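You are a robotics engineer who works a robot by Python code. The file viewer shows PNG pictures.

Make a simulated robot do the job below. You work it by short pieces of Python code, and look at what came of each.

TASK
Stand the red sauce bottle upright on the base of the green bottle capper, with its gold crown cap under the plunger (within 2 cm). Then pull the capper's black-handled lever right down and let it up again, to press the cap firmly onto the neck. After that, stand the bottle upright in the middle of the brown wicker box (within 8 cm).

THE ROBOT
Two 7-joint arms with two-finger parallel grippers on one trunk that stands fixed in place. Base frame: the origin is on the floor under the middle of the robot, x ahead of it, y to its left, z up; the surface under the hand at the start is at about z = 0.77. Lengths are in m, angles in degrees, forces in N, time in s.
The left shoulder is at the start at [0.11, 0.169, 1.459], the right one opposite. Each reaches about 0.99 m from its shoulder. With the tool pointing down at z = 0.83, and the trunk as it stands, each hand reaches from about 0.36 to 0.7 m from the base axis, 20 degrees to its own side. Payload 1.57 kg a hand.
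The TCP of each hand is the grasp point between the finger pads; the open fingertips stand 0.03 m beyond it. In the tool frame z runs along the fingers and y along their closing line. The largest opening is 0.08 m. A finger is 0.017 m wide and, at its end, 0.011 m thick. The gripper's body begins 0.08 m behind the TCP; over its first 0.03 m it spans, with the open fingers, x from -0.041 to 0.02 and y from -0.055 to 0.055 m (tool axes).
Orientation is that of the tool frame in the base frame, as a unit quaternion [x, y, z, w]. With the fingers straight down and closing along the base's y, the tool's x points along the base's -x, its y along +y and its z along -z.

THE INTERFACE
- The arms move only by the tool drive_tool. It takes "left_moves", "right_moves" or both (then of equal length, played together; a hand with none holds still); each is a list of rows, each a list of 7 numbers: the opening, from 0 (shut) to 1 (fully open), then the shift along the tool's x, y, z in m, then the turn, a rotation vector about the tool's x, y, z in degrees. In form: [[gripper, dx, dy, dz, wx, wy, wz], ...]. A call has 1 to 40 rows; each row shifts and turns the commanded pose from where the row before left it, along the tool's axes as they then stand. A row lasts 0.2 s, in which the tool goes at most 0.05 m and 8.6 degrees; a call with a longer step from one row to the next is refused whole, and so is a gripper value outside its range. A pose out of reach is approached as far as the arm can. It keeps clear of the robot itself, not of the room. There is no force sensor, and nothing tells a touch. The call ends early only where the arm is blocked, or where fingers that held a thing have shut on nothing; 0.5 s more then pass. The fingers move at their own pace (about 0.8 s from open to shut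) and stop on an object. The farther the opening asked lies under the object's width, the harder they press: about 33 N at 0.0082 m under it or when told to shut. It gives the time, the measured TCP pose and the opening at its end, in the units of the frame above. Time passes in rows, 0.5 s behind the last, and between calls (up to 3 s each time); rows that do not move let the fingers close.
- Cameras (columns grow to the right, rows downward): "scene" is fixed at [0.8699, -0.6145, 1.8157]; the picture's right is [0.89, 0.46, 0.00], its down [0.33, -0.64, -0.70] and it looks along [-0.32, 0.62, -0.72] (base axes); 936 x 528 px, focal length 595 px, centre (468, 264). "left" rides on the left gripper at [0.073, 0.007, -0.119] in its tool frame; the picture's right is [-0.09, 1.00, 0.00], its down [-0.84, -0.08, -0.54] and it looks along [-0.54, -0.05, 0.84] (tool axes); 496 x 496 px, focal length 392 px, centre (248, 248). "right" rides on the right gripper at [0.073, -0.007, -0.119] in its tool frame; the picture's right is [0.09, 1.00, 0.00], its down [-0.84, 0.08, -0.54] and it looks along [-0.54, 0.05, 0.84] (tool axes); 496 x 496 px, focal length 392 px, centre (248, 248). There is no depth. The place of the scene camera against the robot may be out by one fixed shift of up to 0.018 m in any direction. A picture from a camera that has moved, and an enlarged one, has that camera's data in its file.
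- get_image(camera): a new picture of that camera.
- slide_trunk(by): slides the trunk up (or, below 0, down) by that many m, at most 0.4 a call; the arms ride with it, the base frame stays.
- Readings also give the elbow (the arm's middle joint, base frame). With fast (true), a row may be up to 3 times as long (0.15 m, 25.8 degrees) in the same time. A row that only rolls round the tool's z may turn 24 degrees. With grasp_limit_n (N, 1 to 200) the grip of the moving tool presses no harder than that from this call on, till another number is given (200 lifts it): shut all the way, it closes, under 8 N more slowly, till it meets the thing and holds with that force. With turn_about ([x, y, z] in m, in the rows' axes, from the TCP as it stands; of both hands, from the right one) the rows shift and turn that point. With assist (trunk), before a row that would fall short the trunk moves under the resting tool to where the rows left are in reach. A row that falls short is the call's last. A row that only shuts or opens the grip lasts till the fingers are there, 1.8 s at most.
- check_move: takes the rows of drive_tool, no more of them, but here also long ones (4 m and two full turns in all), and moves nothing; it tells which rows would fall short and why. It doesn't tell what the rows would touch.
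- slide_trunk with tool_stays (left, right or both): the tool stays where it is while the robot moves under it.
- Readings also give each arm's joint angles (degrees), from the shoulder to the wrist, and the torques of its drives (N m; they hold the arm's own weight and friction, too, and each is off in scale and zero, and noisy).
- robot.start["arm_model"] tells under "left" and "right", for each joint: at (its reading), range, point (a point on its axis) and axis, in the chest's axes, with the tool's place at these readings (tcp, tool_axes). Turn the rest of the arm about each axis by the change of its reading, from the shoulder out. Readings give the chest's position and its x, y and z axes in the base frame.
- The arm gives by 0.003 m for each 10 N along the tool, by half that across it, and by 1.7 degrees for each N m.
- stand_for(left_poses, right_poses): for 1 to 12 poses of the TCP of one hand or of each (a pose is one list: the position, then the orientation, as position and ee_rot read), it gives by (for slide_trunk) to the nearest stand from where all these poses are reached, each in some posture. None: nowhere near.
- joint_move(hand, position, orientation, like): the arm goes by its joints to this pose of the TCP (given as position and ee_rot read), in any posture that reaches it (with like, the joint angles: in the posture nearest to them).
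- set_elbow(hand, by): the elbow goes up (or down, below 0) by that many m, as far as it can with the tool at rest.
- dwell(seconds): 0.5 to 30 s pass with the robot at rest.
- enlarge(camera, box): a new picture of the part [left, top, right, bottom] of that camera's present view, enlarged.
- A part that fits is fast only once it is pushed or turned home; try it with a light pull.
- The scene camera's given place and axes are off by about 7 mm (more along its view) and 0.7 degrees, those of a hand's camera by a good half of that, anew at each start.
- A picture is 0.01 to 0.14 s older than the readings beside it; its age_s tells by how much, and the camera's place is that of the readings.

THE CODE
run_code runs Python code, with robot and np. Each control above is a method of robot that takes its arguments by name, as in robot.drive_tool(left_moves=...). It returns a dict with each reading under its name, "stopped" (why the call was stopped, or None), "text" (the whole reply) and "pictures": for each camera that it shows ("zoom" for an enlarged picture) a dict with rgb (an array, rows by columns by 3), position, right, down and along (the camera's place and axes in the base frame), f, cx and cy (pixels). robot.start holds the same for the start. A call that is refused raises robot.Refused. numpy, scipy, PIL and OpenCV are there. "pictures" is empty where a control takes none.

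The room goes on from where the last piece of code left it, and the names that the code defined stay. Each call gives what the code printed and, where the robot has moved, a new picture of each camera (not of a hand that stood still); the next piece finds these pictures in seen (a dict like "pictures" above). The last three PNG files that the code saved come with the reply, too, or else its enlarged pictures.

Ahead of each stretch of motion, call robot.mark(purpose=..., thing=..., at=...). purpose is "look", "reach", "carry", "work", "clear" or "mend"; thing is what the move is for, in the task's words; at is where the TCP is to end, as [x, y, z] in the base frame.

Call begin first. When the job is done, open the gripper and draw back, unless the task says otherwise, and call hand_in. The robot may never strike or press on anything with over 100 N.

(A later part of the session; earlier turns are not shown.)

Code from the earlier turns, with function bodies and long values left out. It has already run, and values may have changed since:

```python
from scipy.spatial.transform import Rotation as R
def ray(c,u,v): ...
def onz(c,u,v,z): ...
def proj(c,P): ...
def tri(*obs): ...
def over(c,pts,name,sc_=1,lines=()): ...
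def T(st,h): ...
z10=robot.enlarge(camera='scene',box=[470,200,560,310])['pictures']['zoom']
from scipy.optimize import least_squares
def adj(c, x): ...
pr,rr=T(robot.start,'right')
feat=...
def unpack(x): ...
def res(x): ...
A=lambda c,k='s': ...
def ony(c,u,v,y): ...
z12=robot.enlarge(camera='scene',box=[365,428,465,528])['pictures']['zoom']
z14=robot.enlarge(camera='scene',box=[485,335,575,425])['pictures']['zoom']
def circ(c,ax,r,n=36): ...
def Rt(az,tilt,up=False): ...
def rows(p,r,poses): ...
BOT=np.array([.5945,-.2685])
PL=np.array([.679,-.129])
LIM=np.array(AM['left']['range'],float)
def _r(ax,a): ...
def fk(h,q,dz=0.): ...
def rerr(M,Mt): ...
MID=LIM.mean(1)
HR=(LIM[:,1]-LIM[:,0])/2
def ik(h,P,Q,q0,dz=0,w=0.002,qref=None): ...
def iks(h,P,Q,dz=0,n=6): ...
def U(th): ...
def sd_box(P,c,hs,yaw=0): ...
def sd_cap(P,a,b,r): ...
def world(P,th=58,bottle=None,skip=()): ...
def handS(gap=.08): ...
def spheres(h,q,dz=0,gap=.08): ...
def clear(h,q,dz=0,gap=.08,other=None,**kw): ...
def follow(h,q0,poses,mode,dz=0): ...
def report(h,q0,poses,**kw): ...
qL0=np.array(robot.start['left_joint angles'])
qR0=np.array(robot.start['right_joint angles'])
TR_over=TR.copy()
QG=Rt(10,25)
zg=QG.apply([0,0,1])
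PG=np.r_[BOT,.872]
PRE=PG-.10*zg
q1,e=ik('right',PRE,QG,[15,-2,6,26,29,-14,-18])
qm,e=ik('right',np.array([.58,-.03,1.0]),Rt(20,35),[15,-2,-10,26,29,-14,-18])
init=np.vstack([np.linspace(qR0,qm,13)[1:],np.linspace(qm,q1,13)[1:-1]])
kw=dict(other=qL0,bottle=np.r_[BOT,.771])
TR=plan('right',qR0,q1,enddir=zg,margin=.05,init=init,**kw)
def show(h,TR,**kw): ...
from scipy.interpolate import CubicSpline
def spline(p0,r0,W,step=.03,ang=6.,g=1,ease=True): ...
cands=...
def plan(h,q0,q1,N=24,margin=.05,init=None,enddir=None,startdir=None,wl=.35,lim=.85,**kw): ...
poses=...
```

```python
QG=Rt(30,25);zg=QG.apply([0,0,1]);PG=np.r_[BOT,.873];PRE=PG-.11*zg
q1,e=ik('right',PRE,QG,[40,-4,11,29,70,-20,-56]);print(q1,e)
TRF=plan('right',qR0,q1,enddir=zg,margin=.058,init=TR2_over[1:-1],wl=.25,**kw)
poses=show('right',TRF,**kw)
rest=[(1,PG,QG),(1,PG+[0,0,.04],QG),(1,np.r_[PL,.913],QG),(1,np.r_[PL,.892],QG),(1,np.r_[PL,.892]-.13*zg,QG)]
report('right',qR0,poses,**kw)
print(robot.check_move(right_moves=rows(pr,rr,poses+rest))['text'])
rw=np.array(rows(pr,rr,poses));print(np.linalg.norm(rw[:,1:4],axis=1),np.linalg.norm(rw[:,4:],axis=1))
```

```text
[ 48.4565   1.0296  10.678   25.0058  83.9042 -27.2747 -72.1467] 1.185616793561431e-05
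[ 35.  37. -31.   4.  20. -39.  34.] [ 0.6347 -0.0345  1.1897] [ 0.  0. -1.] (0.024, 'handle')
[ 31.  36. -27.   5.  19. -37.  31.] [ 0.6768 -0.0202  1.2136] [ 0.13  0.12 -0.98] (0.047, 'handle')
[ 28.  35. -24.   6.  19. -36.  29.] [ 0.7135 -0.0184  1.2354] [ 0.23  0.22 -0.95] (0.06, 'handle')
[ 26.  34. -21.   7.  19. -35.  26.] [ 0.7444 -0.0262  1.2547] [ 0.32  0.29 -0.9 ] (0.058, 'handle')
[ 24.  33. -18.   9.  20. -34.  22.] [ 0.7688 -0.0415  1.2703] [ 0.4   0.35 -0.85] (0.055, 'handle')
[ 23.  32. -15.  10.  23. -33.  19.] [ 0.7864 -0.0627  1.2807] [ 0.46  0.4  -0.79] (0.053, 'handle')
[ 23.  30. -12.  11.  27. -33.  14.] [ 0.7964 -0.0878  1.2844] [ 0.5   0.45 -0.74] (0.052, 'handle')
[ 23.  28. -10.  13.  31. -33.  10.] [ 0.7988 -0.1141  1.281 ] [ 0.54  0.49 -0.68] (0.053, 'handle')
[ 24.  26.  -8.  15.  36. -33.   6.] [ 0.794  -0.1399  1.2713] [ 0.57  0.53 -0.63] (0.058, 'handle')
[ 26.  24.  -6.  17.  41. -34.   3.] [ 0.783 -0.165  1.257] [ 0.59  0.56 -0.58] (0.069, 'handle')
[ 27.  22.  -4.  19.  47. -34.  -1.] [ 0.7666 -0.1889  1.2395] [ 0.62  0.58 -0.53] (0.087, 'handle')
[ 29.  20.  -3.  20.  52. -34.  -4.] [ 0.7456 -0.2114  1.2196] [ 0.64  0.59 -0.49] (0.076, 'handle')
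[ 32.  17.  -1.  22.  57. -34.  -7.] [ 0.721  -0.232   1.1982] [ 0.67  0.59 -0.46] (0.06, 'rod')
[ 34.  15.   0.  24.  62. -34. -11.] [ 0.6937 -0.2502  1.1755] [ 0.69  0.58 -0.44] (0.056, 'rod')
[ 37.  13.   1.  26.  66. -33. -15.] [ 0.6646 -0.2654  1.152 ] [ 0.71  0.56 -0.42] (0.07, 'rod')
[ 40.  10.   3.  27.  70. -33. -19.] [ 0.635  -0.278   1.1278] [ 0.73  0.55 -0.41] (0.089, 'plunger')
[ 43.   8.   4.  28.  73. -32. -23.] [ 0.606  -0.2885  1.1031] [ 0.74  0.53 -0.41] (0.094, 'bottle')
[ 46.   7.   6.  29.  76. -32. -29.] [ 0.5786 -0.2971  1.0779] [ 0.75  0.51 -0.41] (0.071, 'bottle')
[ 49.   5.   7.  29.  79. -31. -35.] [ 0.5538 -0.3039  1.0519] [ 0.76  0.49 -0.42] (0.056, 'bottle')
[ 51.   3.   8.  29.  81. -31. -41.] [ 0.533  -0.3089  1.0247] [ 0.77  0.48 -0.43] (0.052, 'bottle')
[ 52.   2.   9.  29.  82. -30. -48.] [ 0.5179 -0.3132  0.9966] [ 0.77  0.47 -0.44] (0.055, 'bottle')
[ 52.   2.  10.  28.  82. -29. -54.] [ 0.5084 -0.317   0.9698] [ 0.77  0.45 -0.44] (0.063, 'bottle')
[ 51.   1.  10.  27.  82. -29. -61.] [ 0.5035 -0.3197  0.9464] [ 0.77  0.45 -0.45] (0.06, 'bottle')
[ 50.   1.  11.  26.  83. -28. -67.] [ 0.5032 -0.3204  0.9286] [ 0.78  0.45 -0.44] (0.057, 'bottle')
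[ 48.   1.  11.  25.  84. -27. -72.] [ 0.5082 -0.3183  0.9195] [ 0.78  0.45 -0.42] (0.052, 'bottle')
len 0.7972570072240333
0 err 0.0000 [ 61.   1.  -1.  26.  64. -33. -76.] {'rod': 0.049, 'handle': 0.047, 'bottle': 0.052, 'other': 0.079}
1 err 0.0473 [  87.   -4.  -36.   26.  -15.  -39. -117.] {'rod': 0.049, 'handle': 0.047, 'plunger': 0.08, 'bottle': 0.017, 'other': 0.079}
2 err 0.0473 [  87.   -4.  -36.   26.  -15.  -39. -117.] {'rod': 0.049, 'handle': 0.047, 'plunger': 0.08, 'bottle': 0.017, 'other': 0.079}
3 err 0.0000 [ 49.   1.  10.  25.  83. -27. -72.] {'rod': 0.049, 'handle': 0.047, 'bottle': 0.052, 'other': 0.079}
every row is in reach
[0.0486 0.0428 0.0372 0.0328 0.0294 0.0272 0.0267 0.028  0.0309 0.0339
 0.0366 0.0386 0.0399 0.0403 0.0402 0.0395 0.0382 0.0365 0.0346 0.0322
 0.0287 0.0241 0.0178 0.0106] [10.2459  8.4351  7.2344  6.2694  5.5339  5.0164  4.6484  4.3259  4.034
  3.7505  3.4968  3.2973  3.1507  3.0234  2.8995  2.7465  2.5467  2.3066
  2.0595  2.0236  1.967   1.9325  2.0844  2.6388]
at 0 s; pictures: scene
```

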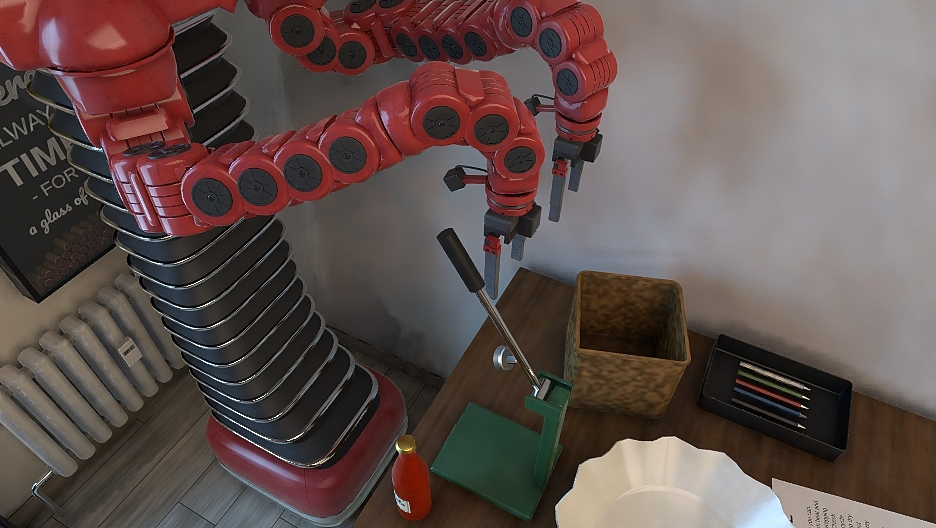

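```python
ST=robot.start;LOG=[]
def go(h,poses,frm=None,quiet=False,**k):
    global ST
    p,r=T(ST,h) if frm is None else frm
    rw=rows(p,r,poses)
    o=robot.drive_tool(**{h+'_moves':rw},**k);ST=o;LOG.append(o)
    p,r=T(o,h)
    if not quiet:
        print('stopped',o['stopped'],'t',o['clock'],'p',p,'err',p-poses[-1][1],'rot err',(r*poses[-1][2].inv()).as_rotvec(degrees=True),'gap',o[h+'_finger_gap'])
        print(' q',o[h+'_joint angles'],'tau',o[h+'_joint torques'],'chest',o['chest position'])
    return o
W=[(P,Q) for g,P,Q in poses]
seg=spline(pr,rr,W[:17],step=.036,ang=6.5)
print(len(seg),robot.check_move(right_moves=rows(pr,rr,seg))['text'])
robot.mark(purpose='reach',thing='red sauce bottle',at=list(map(float,PG)))
o=go('right',seg);print(o['text'])
```

```text
20 every row is in reach
stopped None t 5.4 p [ 0.578  -0.2979  1.0784] err [-0.0006 -0.0008  0.0005] rot err [ 0.0218 -0.0236  0.0534] gap 0.0802
 q [48.9, 6.3, 2.3, 29.1, 72.1, -33.5, -29.4] tau [0.78, 9.71, -2.64, 2.26, 1.38, 0.56, -0.06] chest [0.0029, 0.0005, 1.3738]
clock: 5.4
left_position: [0.6536, 0.1677, 1.1853]
left_ee_rot: [0.0, 1.0, 0.0, -0.002]
left_finger_gap: 0.0803
left_joint angles: [48.0, 35.3, -30.2, 5.7, 16.0, -39.9, 19.5]
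left_joint torques: [0.13, 13.09, 4.02, 3.2, 0.11, -0.2, 0.1]
left_elbow: [0.4693, 0.23, 1.404]
right_position: [0.578, -0.2979, 1.0784]
right_ee_rot: [-0.137, 0.829, 0.227, 0.492]
right_finger_gap: 0.0802
right_joint angles: [48.9, 6.3, 2.3, 29.1, 72.1, -33.5, -29.4]
right_joint torques: [0.78, 9.71, -2.64, 2.26, 1.38, 0.56, -0.06]
right_elbow: [0.2515, -0.3513, 1.0623]
right joints allow a turn about the tool's z of: [210.0, -140.0]
trunk travel left (down, up): [-0.773, 0.117]
chest position: [0.0029, 0.0005, 1.3738]
chest axes: [[1.0, 0.0, -0.0027], [0.0, 1.0, 0.0003], [0.0027, -0.0003, 1.0]]
at 5 s; pictures: scene, right
```

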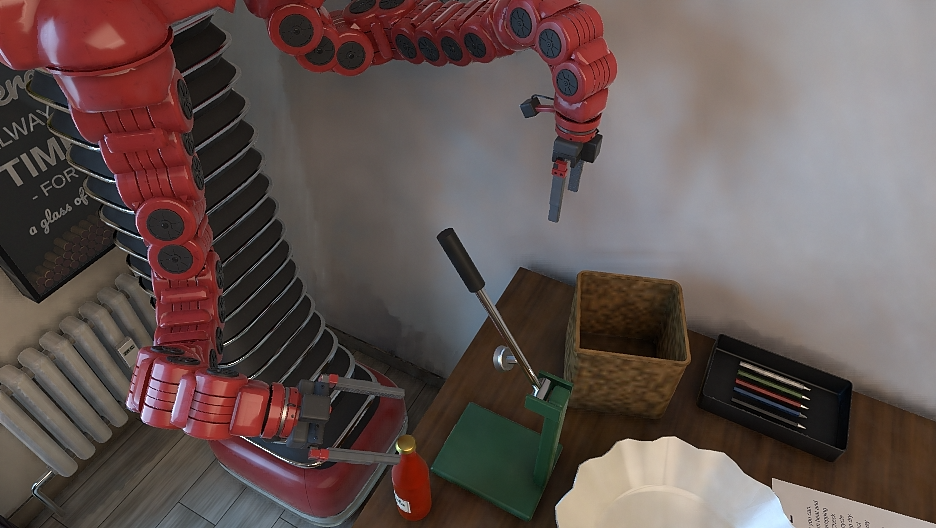

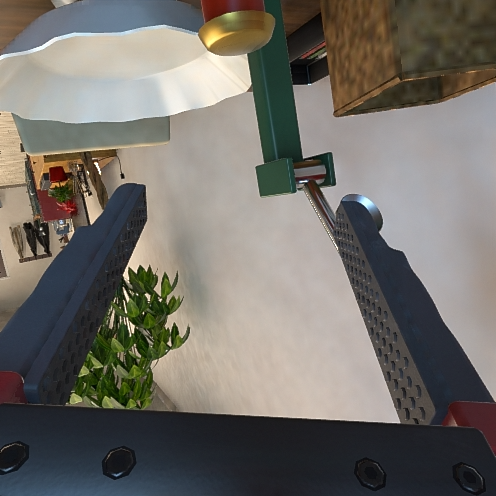

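```python
r1=seen['right']
r1a=robot.enlarge(camera='right',box=[240,130,400,290])['pictures']['zoom']
r1b=robot.enlarge(camera='right',box=[180,0,300,120])['pictures']['zoom']
def lever_lines(th,H=H,a=.07):
    u=U(th);n=U(th-90)
    return [[H,H+.297*u],circ(H+.297*u,u,.0135),circ(H+.206*u,u,.0135),circ(H+a*u+.0233*n,n,.018),circ(H+a*u+.036*n,n,.02),circ(H+[0,.018,0],[0,1,0],.012),circ(H+[0,-.018,0],[0,1,0],.012)]
def bottle_lines(xy,z0):
    return [circ([xy[0],xy[1],z0+z],[0,0,1],r) for z,r in[(0,.03),(.129,.03),(.189,.013),(.222,.013),(.215,.016)]]
ck=[[[.734,y,1.065],[.788,y,1.065],[.788,y,1.031],[.734,y,1.031],[.734,y,1.065]] for y in(-.152,-.103)]
over(A(r1a,'r'),[],'a.png',2,lever_lines(58.2)+ck);over(A(r1b,'r'),[],'b.png',2,bottle_lines(BOT,.771))
```

```text
at 5 s; pictures: a.png, b.png
```

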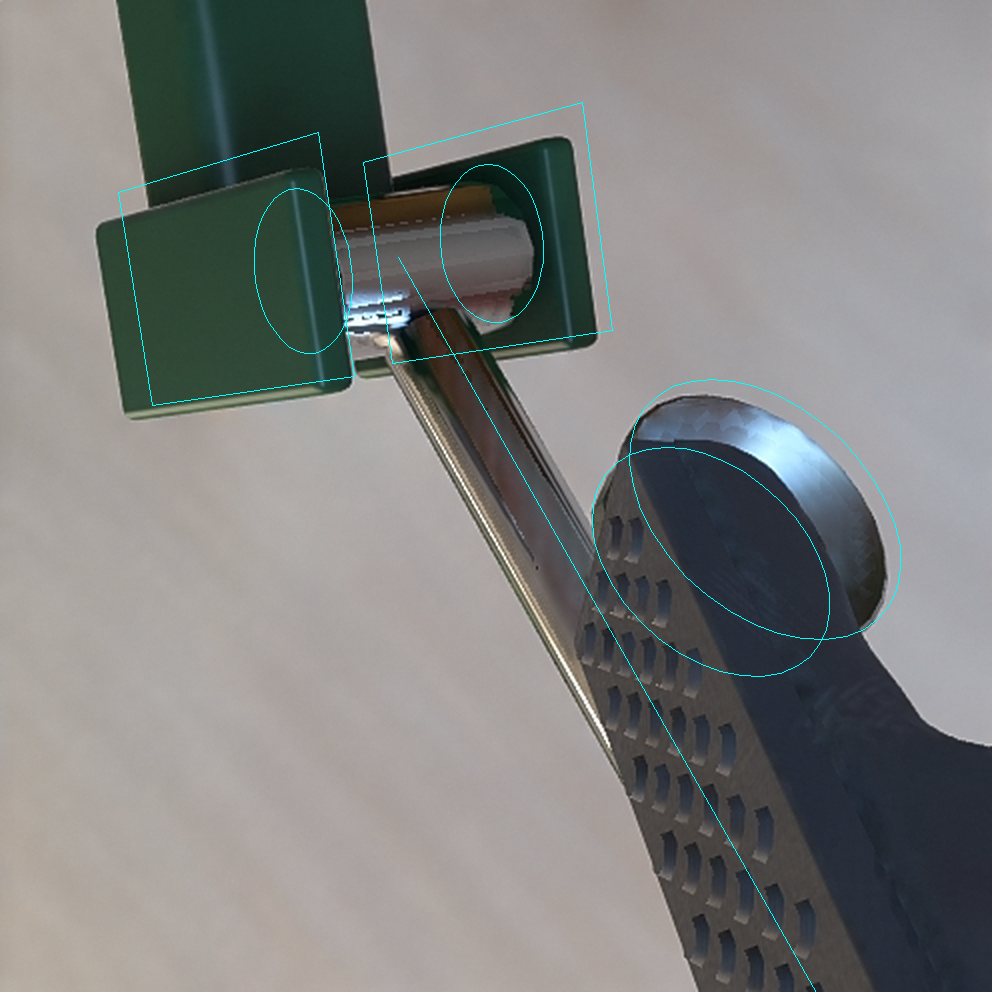

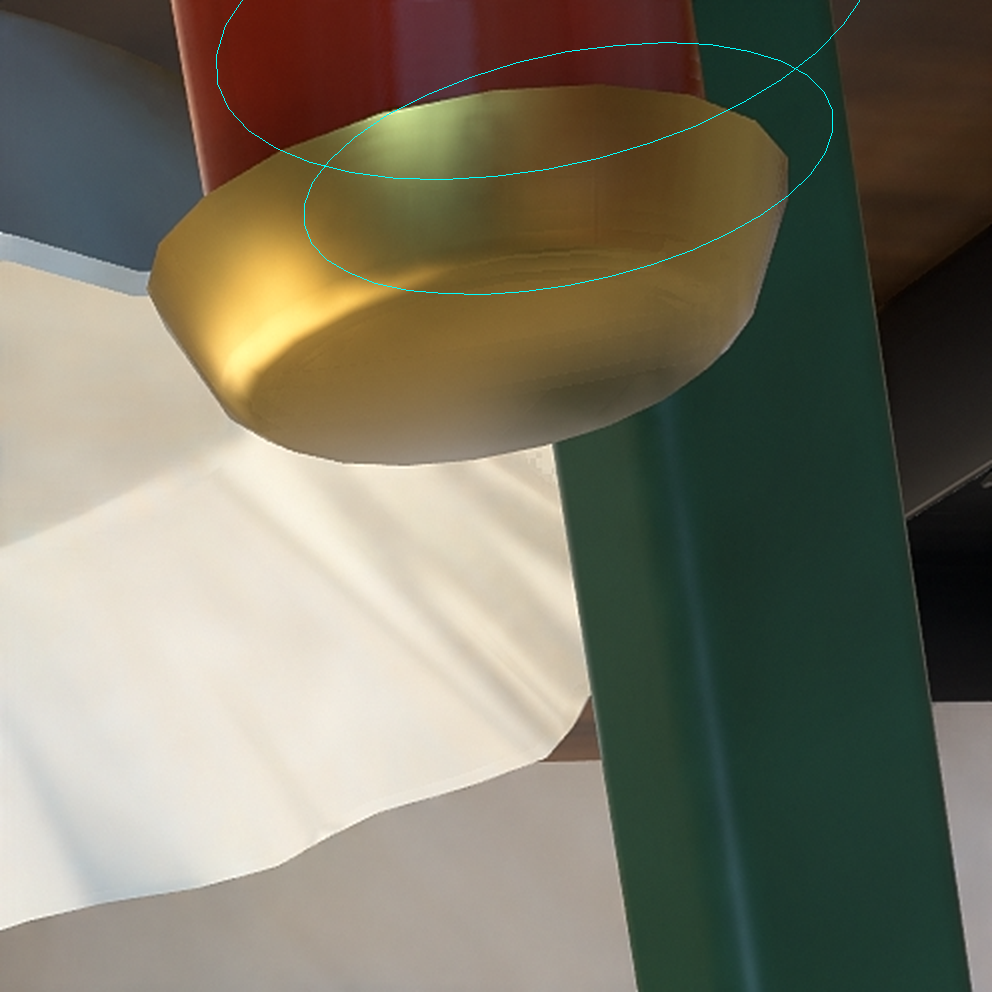

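```python
ct,e=tri((A(r1b,'r'),245,177),(A(z12),421,80));print(ct,e)
BOT=ct[:2].copy();PG=np.r_[BOT,.875];PRE=PG-.10*zg
p,r=T(ST,'right')
seg=spline(p,r,[W[18],W[20],(W[22][0]+[.004,0,-.002],W[22][1]),(PRE,QG)],step=.03)
print(len(seg),robot.check_move(right_moves=rows(p,r,seg))['text'])
report('right',ST['right_joint angles'],seg,bottle=np.r_[BOT,.78])
o=go('right',seg)
r2=robot.get_image(camera='right')['pictures']['right']
def bottle_lines(xy,z0):
    return [circ([xy[0],xy[1],z0+z],[0,0,1],r) for z,r in[(0,.03),(.135,.03),(.195,.013),(.231,.013),(.224,.016)]]
over(A(r2,'r'),[],'a.png',2,bottle_lines(BOT,.771)+lever_lines(58.2)+ck)
```

```text
[ 0.5974 -0.2723  1.0003] [0.0004, 0.0004]
9 every row is in reach
0 err 0.0000 [ 51.   1.   7.  25.  77. -29. -73.] {'bottle': 0.044}
1 err 0.0000 [ 56.   1.   2.  25.  69. -31. -75.] {'bottle': 0.044}
2 err 0.0000 [ 54.   1.   3.  25.  71. -30. -74.] {'bottle': 0.044}
3 err 0.0000 [ 47.   1.  10.  25.  82. -27. -72.] {'bottle': 0.044}
stopped None t 7.7 p [ 0.5173 -0.3166  0.9166] err [-0.0016  0.001  -0.0007] rot err [ 0.1151 -0.0117  0.0453] gap 0.0802
 q [51.9, 1.3, 6.4, 25.1, 76.6, -28.9, -73.1] tau [-0.28, 8.06, -1.18, 2.82, 1.63, 0.06, 0.0] chest [0.0028, 0.0006, 1.3738]
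at 8 s; pictures: scene, right, a.png
```

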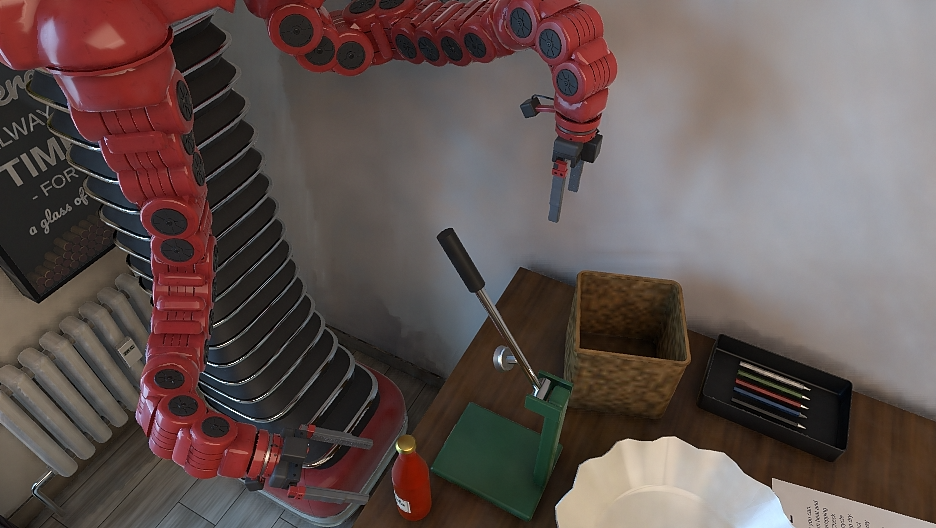

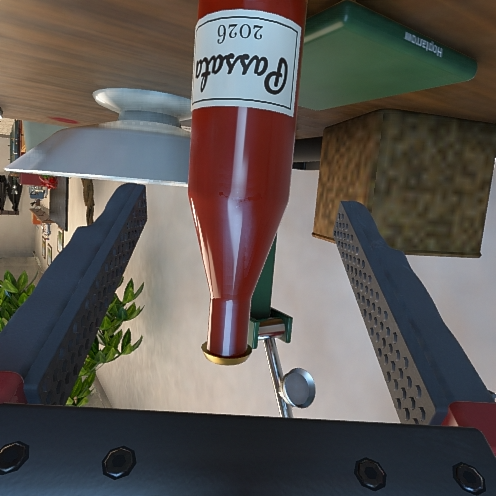

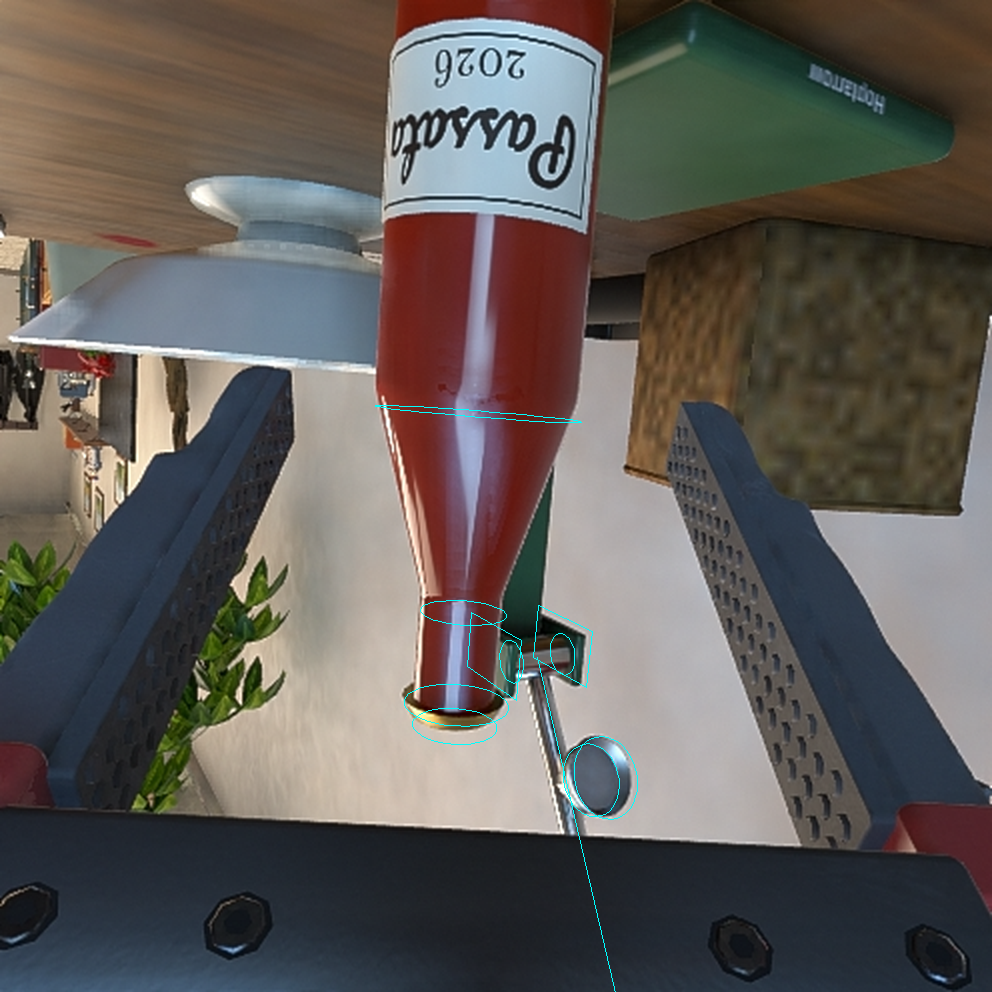

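```python
r2a=robot.enlarge(camera='right',box=[190,280,330,420])['pictures']['zoom']
r2b=robot.enlarge(camera='right',box=[290,0,490,200])['pictures']['zoom']
over(r2a,[],'a.png',2);over(r2b,[],'b.png',2)
```

```text
at 8 s; pictures: a.png, b.png
```

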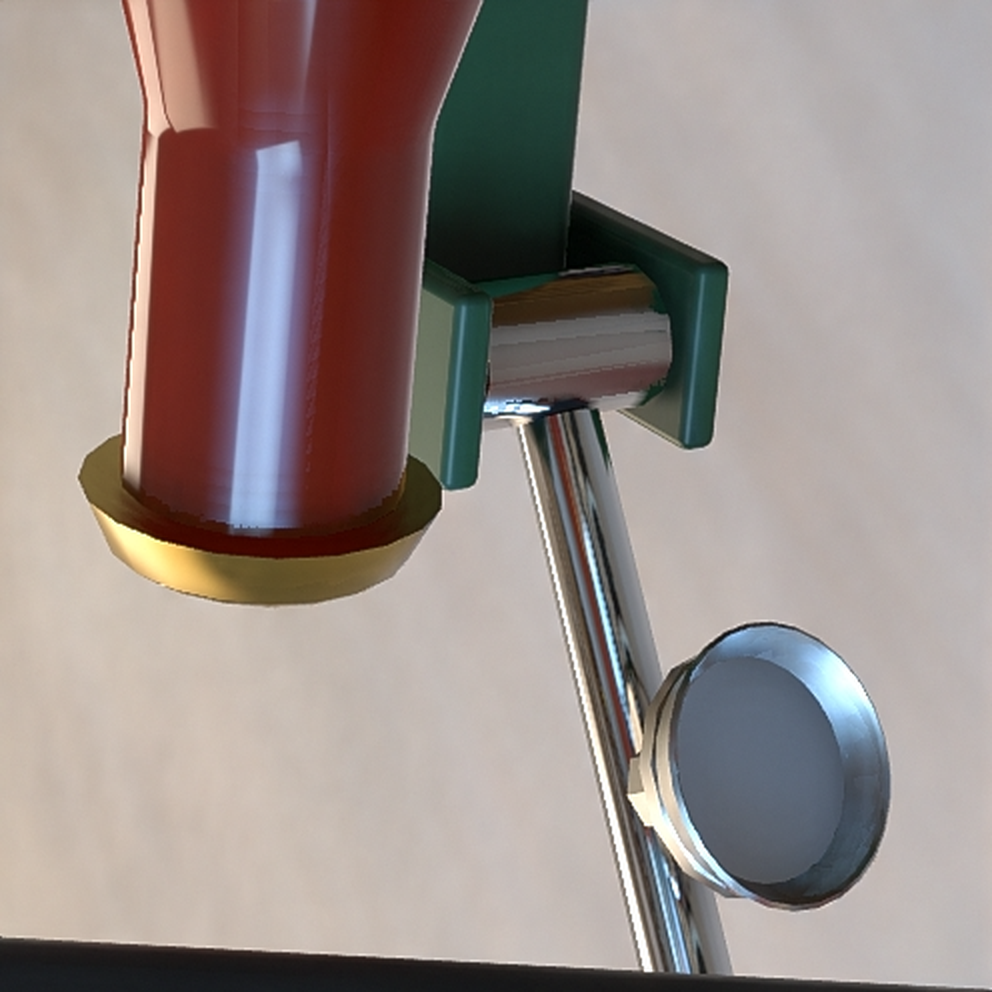

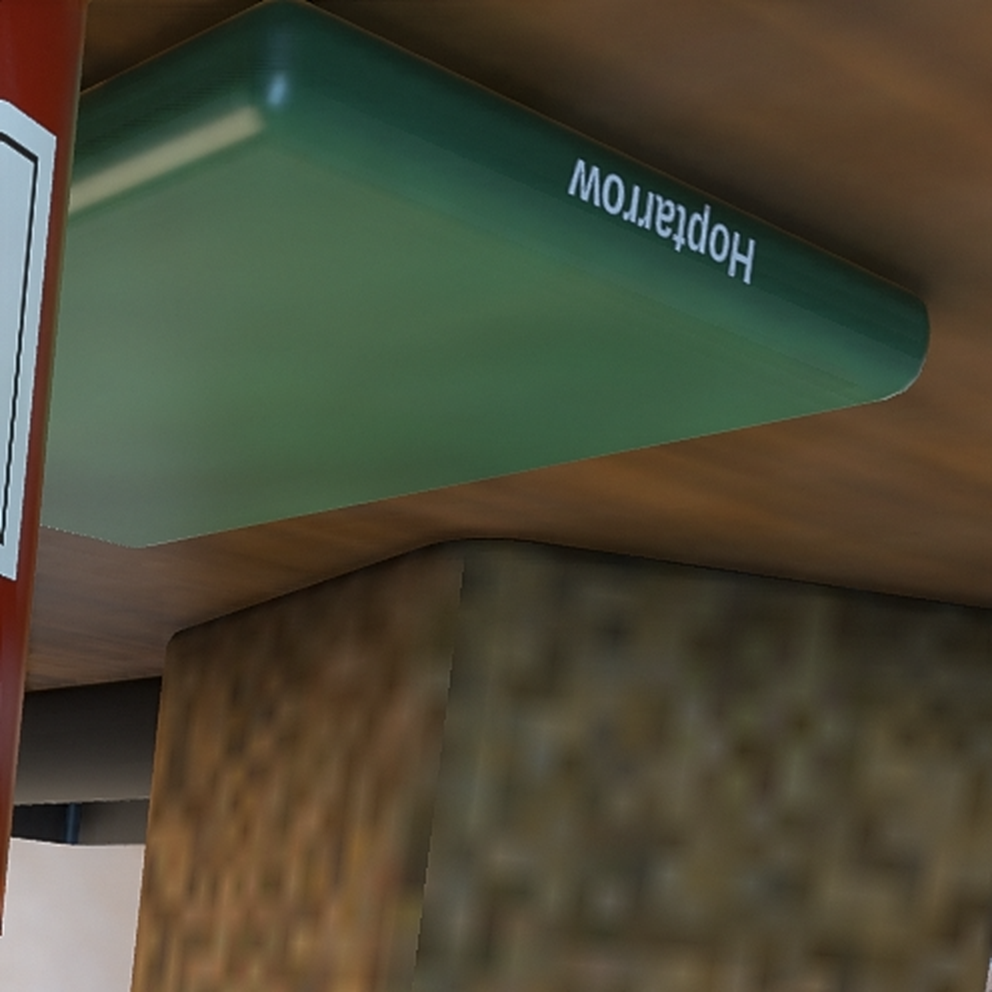

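```python
feat['A'].append(('r',r2b,462,197));feat['B'].append(('r',r2b,137,52));feat['D'].append(('r',r2b,71,274.5))
feat['ch_near']+=[('r',r1a,299.5,173),('r',r2a,356,222.5)]
feat['ch2_near']=[('s',z14,445,361),('r',r1a,161,196),('r',r2a,222,246.5)]
feat['ch2_far']=[('s',z14,646,450),('r',r1a,62.5,209)]
feat['ch2_nearlow']=[('s',z14,436,425),('r',r1a,146,85),('r',r2a,230,149)]
feat['ch2_farlow']=[('s',z14,634,515),('r',r1a,47,113)]
feat['cap']=[('r',r1b,245,177),('s',z12,421,80)]
feat['caprim']=[('r',r1b,234,114),('r',r2a,130,245),('s',z12,421,88)]
feat['cup']=[('r',r2a,391,383),('s',z14,301,141),('r',r1a,379,258)]
feat['hub']=[('r',r2a,279,203),('r',r1a,214,161),('s',z14,513,303)]
names=list(feat)
x0=np.concatenate([np.zeros(18)]+[tri(*[(c,u,v) for k,c,u,v in feat[n]])[0] for n in names])
sol=least_squares(res,x0,x_scale=0.01);CC,PP=unpack(sol.x)
print(sol.cost,len(sol.fun));print(CC)
for n in names:print(n,PP[n])
def onv(c,u,v,xy):
    p,d=ray(c,u,v);t=((np.array(xy[:2])-p[:2])@d[:2])/(d[:2]@d[:2]);return p+t*d
a=A(r2b,'r');print('base corner bottom',onv(a,143,-3,PP['B']),onv(a,466,152,PP['A']))
a=A(r2a,'r');print('neck bottom',onv(a,73,48,PP['cap']),onv(a,218,60,PP['cap']))
print('handle end',ony(A(z10),131,162,-.128),'start',ony(A(z10),286,420,-.128))
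```

```text
23.74028153038085 158
{'s': array([ 0.002 , -0.0068, -0.0012, -0.003 ,  0.0049, -0.0091]), 'r': array([ 0.002 , -0.0016, -0.0021, -0.0021,  0.0025, -0.0015]), 'l': array([ 0.0041,  0.0001,  0.0016, -0.0022,  0.0057, -0.0062])}
A [ 0.5932 -0.0518  0.7871]
B [ 0.5939 -0.2076  0.7864]
C [ 0.7887 -0.2063  0.7878]
D [ 0.7885 -0.051   0.7875]
ch_far [ 0.7894 -0.1031  1.0662]
ch_near [ 0.7354 -0.1035  1.0662]
b1 [0.6981 0.2195 0.9626]
b2 [0.8787 0.2805 0.963 ]
b3 [0.94   0.0966 0.9625]
b4 [0.7573 0.0305 0.9625]
paper [1.1499 0.0761 0.7699]
ch2_near [ 0.7358 -0.1568  1.0669]
ch2_far [ 0.789  -0.157   1.0672]
ch2_nearlow [ 0.7359 -0.1565  1.0357]
ch2_farlow [ 0.7897 -0.1568  1.0364]
cap [ 0.5981 -0.2729  0.9995]
caprim [ 0.5973 -0.2734  0.9941]
cup [ 0.6821 -0.1303  1.091 ]
hub [ 0.7435 -0.1298  1.0597]
base corner bottom [ 0.594  -0.2078  0.7731] [ 0.5946 -0.0526  0.7726]
neck bottom [ 0.6038 -0.2838  0.96  ] [ 0.591  -0.2624  0.9602]
handle end [ 0.589  -0.128   1.3012] start [ 0.6372 -0.128   1.2236]
at 8 s; pictures: none, as the robot has not moved
```

```python
H=np.array([.749,-.130,1.051]);BOT=np.array([.5975,-.273]);PL=np.array([.6812,-.130]);BOX=np.mean([PP[k] for k in('b1','b2','b3','b4')],0)
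PG=np.r_[BOT,.877]
p,r=T(ST,'right')
seg=spline(p,r,[(PG,QG)],step=.022)
seg+=[(1,PG,QG),(0,PG,QG)]
o=go('right',seg)
r3=robot.get_image(camera='right')['pictures']['right']
def bottle_lines(xy,z0):
    return [circ([xy[0],xy[1],z0+z],[0,0,1],r) for z,r in[(0,.03),(.133,.03),(.189,.0125),(.2285,.013),(.223,.016)]]
over(A(r3,'r'),[],'a.png',2,bottle_lines(BOT,.771))
```

```text
stopped None t 10.7 p [ 0.5986 -0.275   0.8774] err [ 0.0011 -0.002   0.0004] rot err [-0.0281  0.0137 -0.1921] gap 0.0592
 q [38.2, 3.3, 2.7, 20.9, 67.9, -24.1, -77.4] tau [0.96, 9.31, -0.51, 3.19, 1.21, 0.96, -0.03] chest [0.0028, 0.001, 1.3738]
at 11 s; pictures: scene, right, a.png
```

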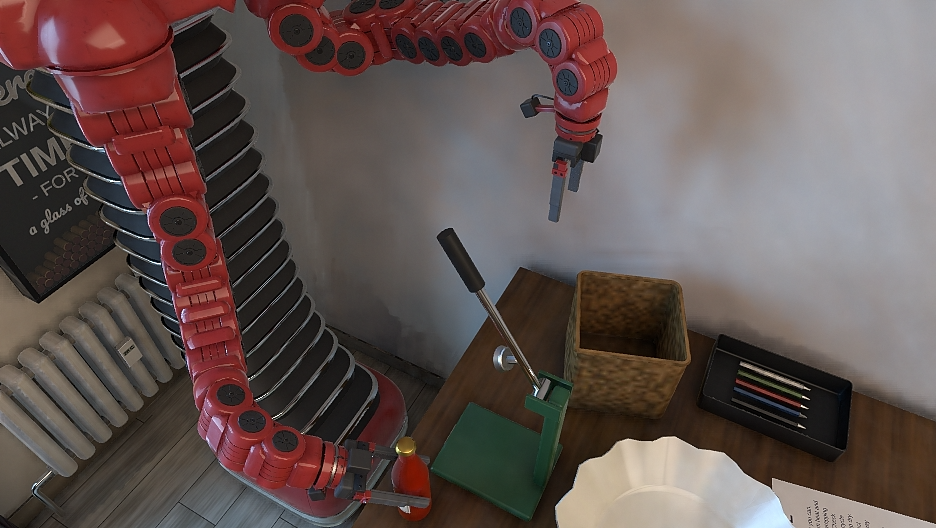

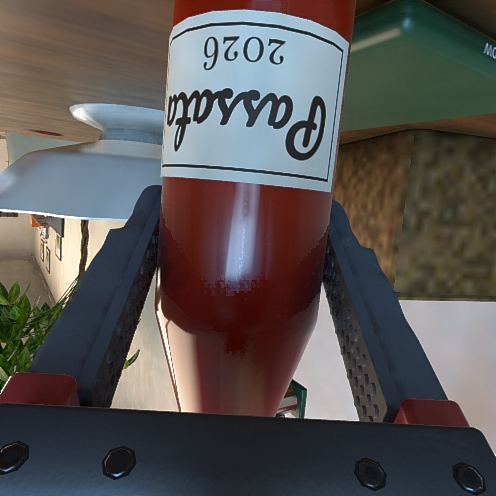

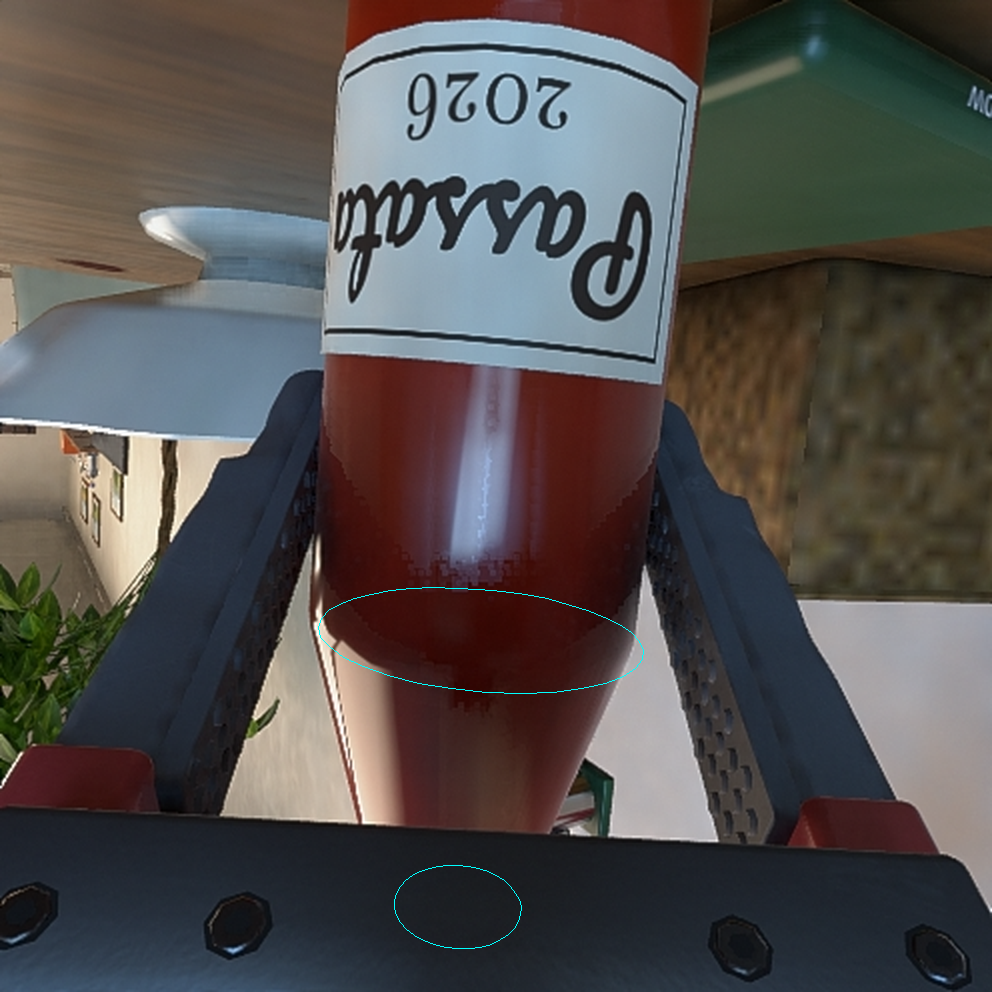

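```python
zb=robot.enlarge(camera='scene',box=[365,428,465,528])['pictures']['zoom']
over(A(zb),[],'b.png',1,bottle_lines(BOT,.771))
p,r=T(ST,'right');zG=p[2]
PD=np.r_[PL,zG+.016]
robot.mark(purpose='carry',thing='red sauce bottle',at=list(map(float,PD)))
mid=(p+PD)/2
seg=spline(p,r,[(p+[0,0,.02],QG),(p+[.012,.02,.043],QG),(np.r_[mid[:2],zG+.047],QG),(PD+[-.008,-.014,.024],QG),(PD+[0,0,.005],QG)],step=.018,g=0)
print(np.array([s[1] for s in seg]))
print(robot.check_move(right_moves=rows(p,r,seg))['text'])
o=go('right',seg)
zc=robot.enlarge(camera='scene',box=[420,370,570,500])['pictures']['zoom']
p,r=T(ST,'right')
over(A(zc),[],'a.png',1,bottle_lines(p[:2],.771+p[2]-zG))
```

```text
[[ 0.5982 -0.2756  0.8831]
 [ 0.5983 -0.2755  0.8947]
 [ 0.6026 -0.2685  0.9097]
 [ 0.6098 -0.2563  0.9197]
 [ 0.6181 -0.2419  0.9246]
 [ 0.6265 -0.2268  0.9255]
 [ 0.6349 -0.2116  0.9247]
 [ 0.6433 -0.1964  0.9245]
 [ 0.6519 -0.1812  0.9254]
 [ 0.6605 -0.1661  0.9255]
 [ 0.669  -0.1514  0.9221]
 [ 0.676  -0.1391  0.9122]
 [ 0.6796 -0.1329  0.9031]
 [ 0.6812 -0.13    0.8984]]
every row is in reach
stopped None t 14.0 p [ 0.6796 -0.1299  0.8965] err [-0.0016  0.0001 -0.0019] rot err [ 0.0895 -0.0185  0.2914] gap 0.0592
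 q [16.7, 4.1, -2.1, 21.1, 49.1, -18.4, -61.3] tau [-0.17, 17.61, -4.45, 12.88, 2.08, 2.34, -0.06] chest [0.0048, -0.0007, 1.3746]
at 14 s; pictures: scene, right, b.png, a.png
```

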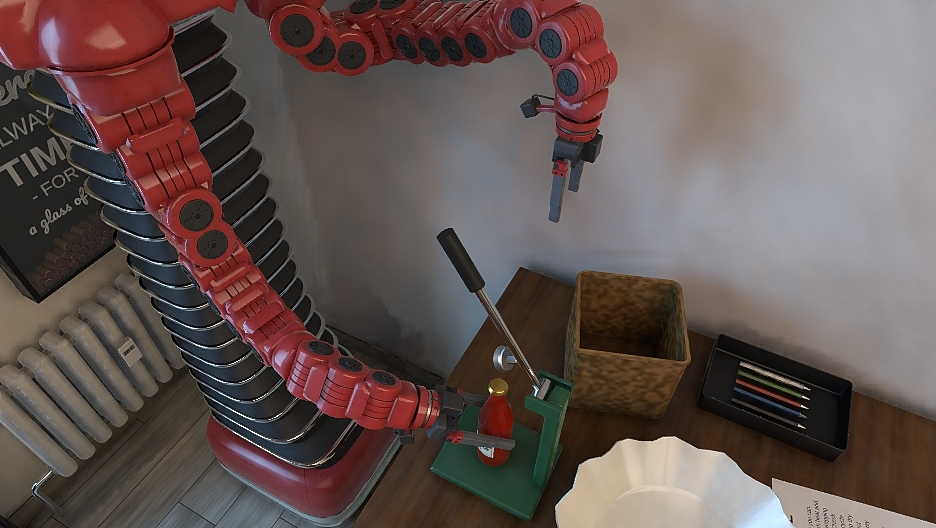

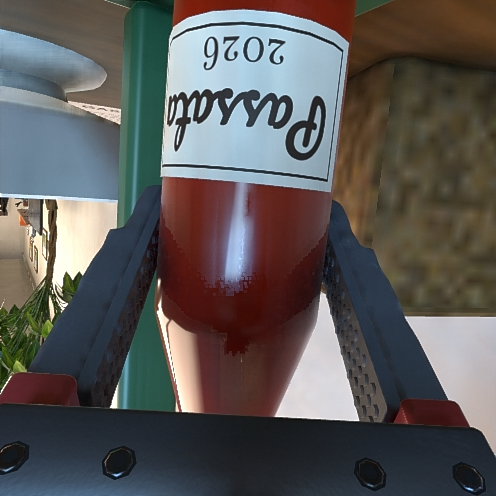

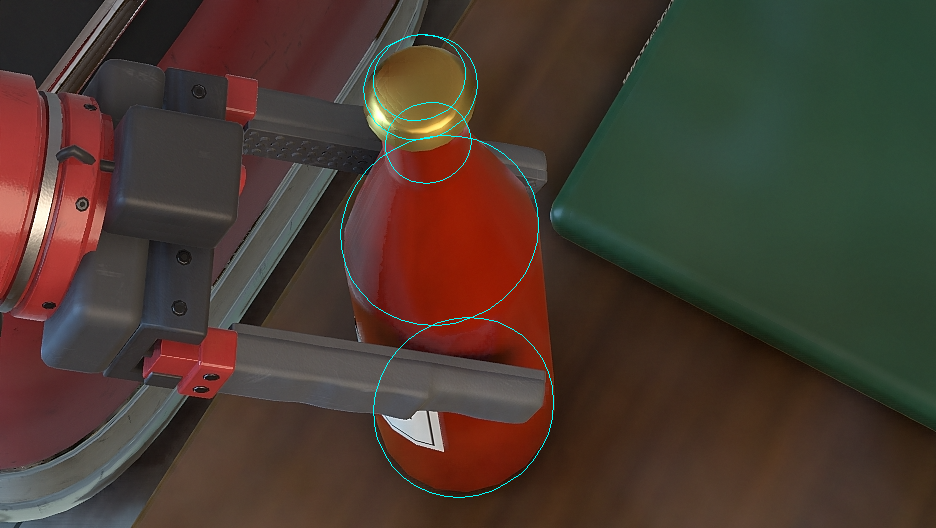

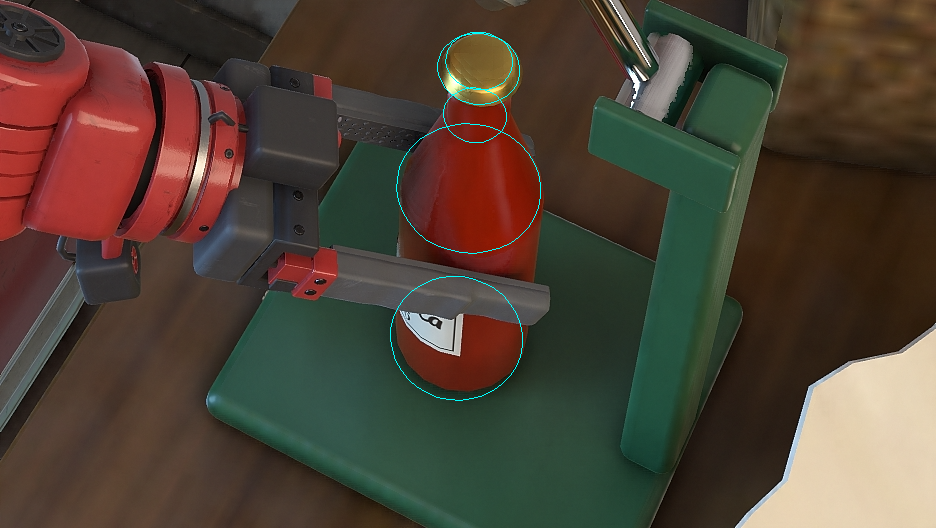

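```python
def cmd_rel(h,d,g,n=2,**k):
    p,r=T(ST,h);return go(h,[(g,p+np.array(d)*(i+1)/n,r) for i in range(n)],**k)
o=cmd_rel('right',[.001,-.0015,-.0055],0,3)
```

```text
stopped None t 15.0 p [ 0.682  -0.1292  0.8957] err [0.0014 0.0022 0.0047] rot err [-0.1951 -0.1527 -0.2878] gap 0.0592
 q [16.8, 4.3, -2.1, 20.7, 49.9, -18.2, -62.5] tau [1.12, 8.66, -1.23, 2.21, 0.82, 0.52, -0.02] chest [0.004, -0.0008, 1.3748]
at 15 s; pictures: scene
```

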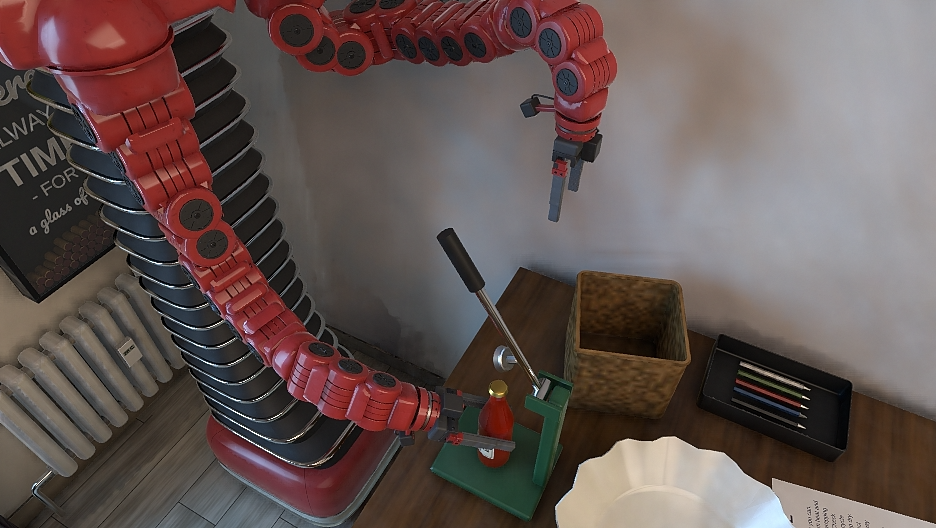

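```python
p,r=T(ST,'right')
PB=np.array([.562,-.255,.935]);QB=Rt(44,25)
back=spline(p,r,[(p-.04*zg,r),(p-.08*zg,r),(np.array([.583,-.205,.937]),Rt(36,25)),(PB,QB)],step=.025)
seg=[(.72,p,r),(.8,p,r),(1,p,r)]+back
print(robot.check_move(right_moves=rows(p,r,seg))['text'])
Qs,e=follow('right',ST['right_joint angles'],back,0);print(e,Qs[-1],clear('right',Qs,bottle=np.r_[p[:2],.789])['bottle'].min(-1))
robot.mark(purpose='clear',thing='red sauce bottle',at=list(map(float,PB)))
o=go('right',seg)
r4=robot.get_image(camera='right')['pictures']['right']
zd=robot.enlarge(camera='scene',box=[420,370,570,500])['pictures']['zoom']
over(A(zd),[],'a.png',1,bottle_lines(PL,.789));over(A(r4,'r'),[],'b.png',2,bottle_lines(PL,.789)+lever_lines(58.2,H))
```

```text
every row is in reach
2.5435888795362777e-05 [ 43.9968   4.0492   2.5671  23.4143  70.502  -31.5168 -74.6875] [0.0065 0.0058 0.0112 0.0235 0.0404 0.0593 0.079  0.0985 0.1119 0.1186]
stopped None t 18.3 p [ 0.5615 -0.2575  0.9324] err [-0.0005 -0.0025 -0.0026] rot err [-0.0884 -0.1202 -0.0872] gap 0.0799
 q [43.8, 4.0, 3.2, 23.3, 71.9, -31.3, -75.2] tau [0.56, 9.18, -1.84, 3.12, 1.85, 0.23, -0.06] chest [0.0041, -0.0002, 1.3735]
at 18 s; pictures: scene, right, a.png, b.png
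```

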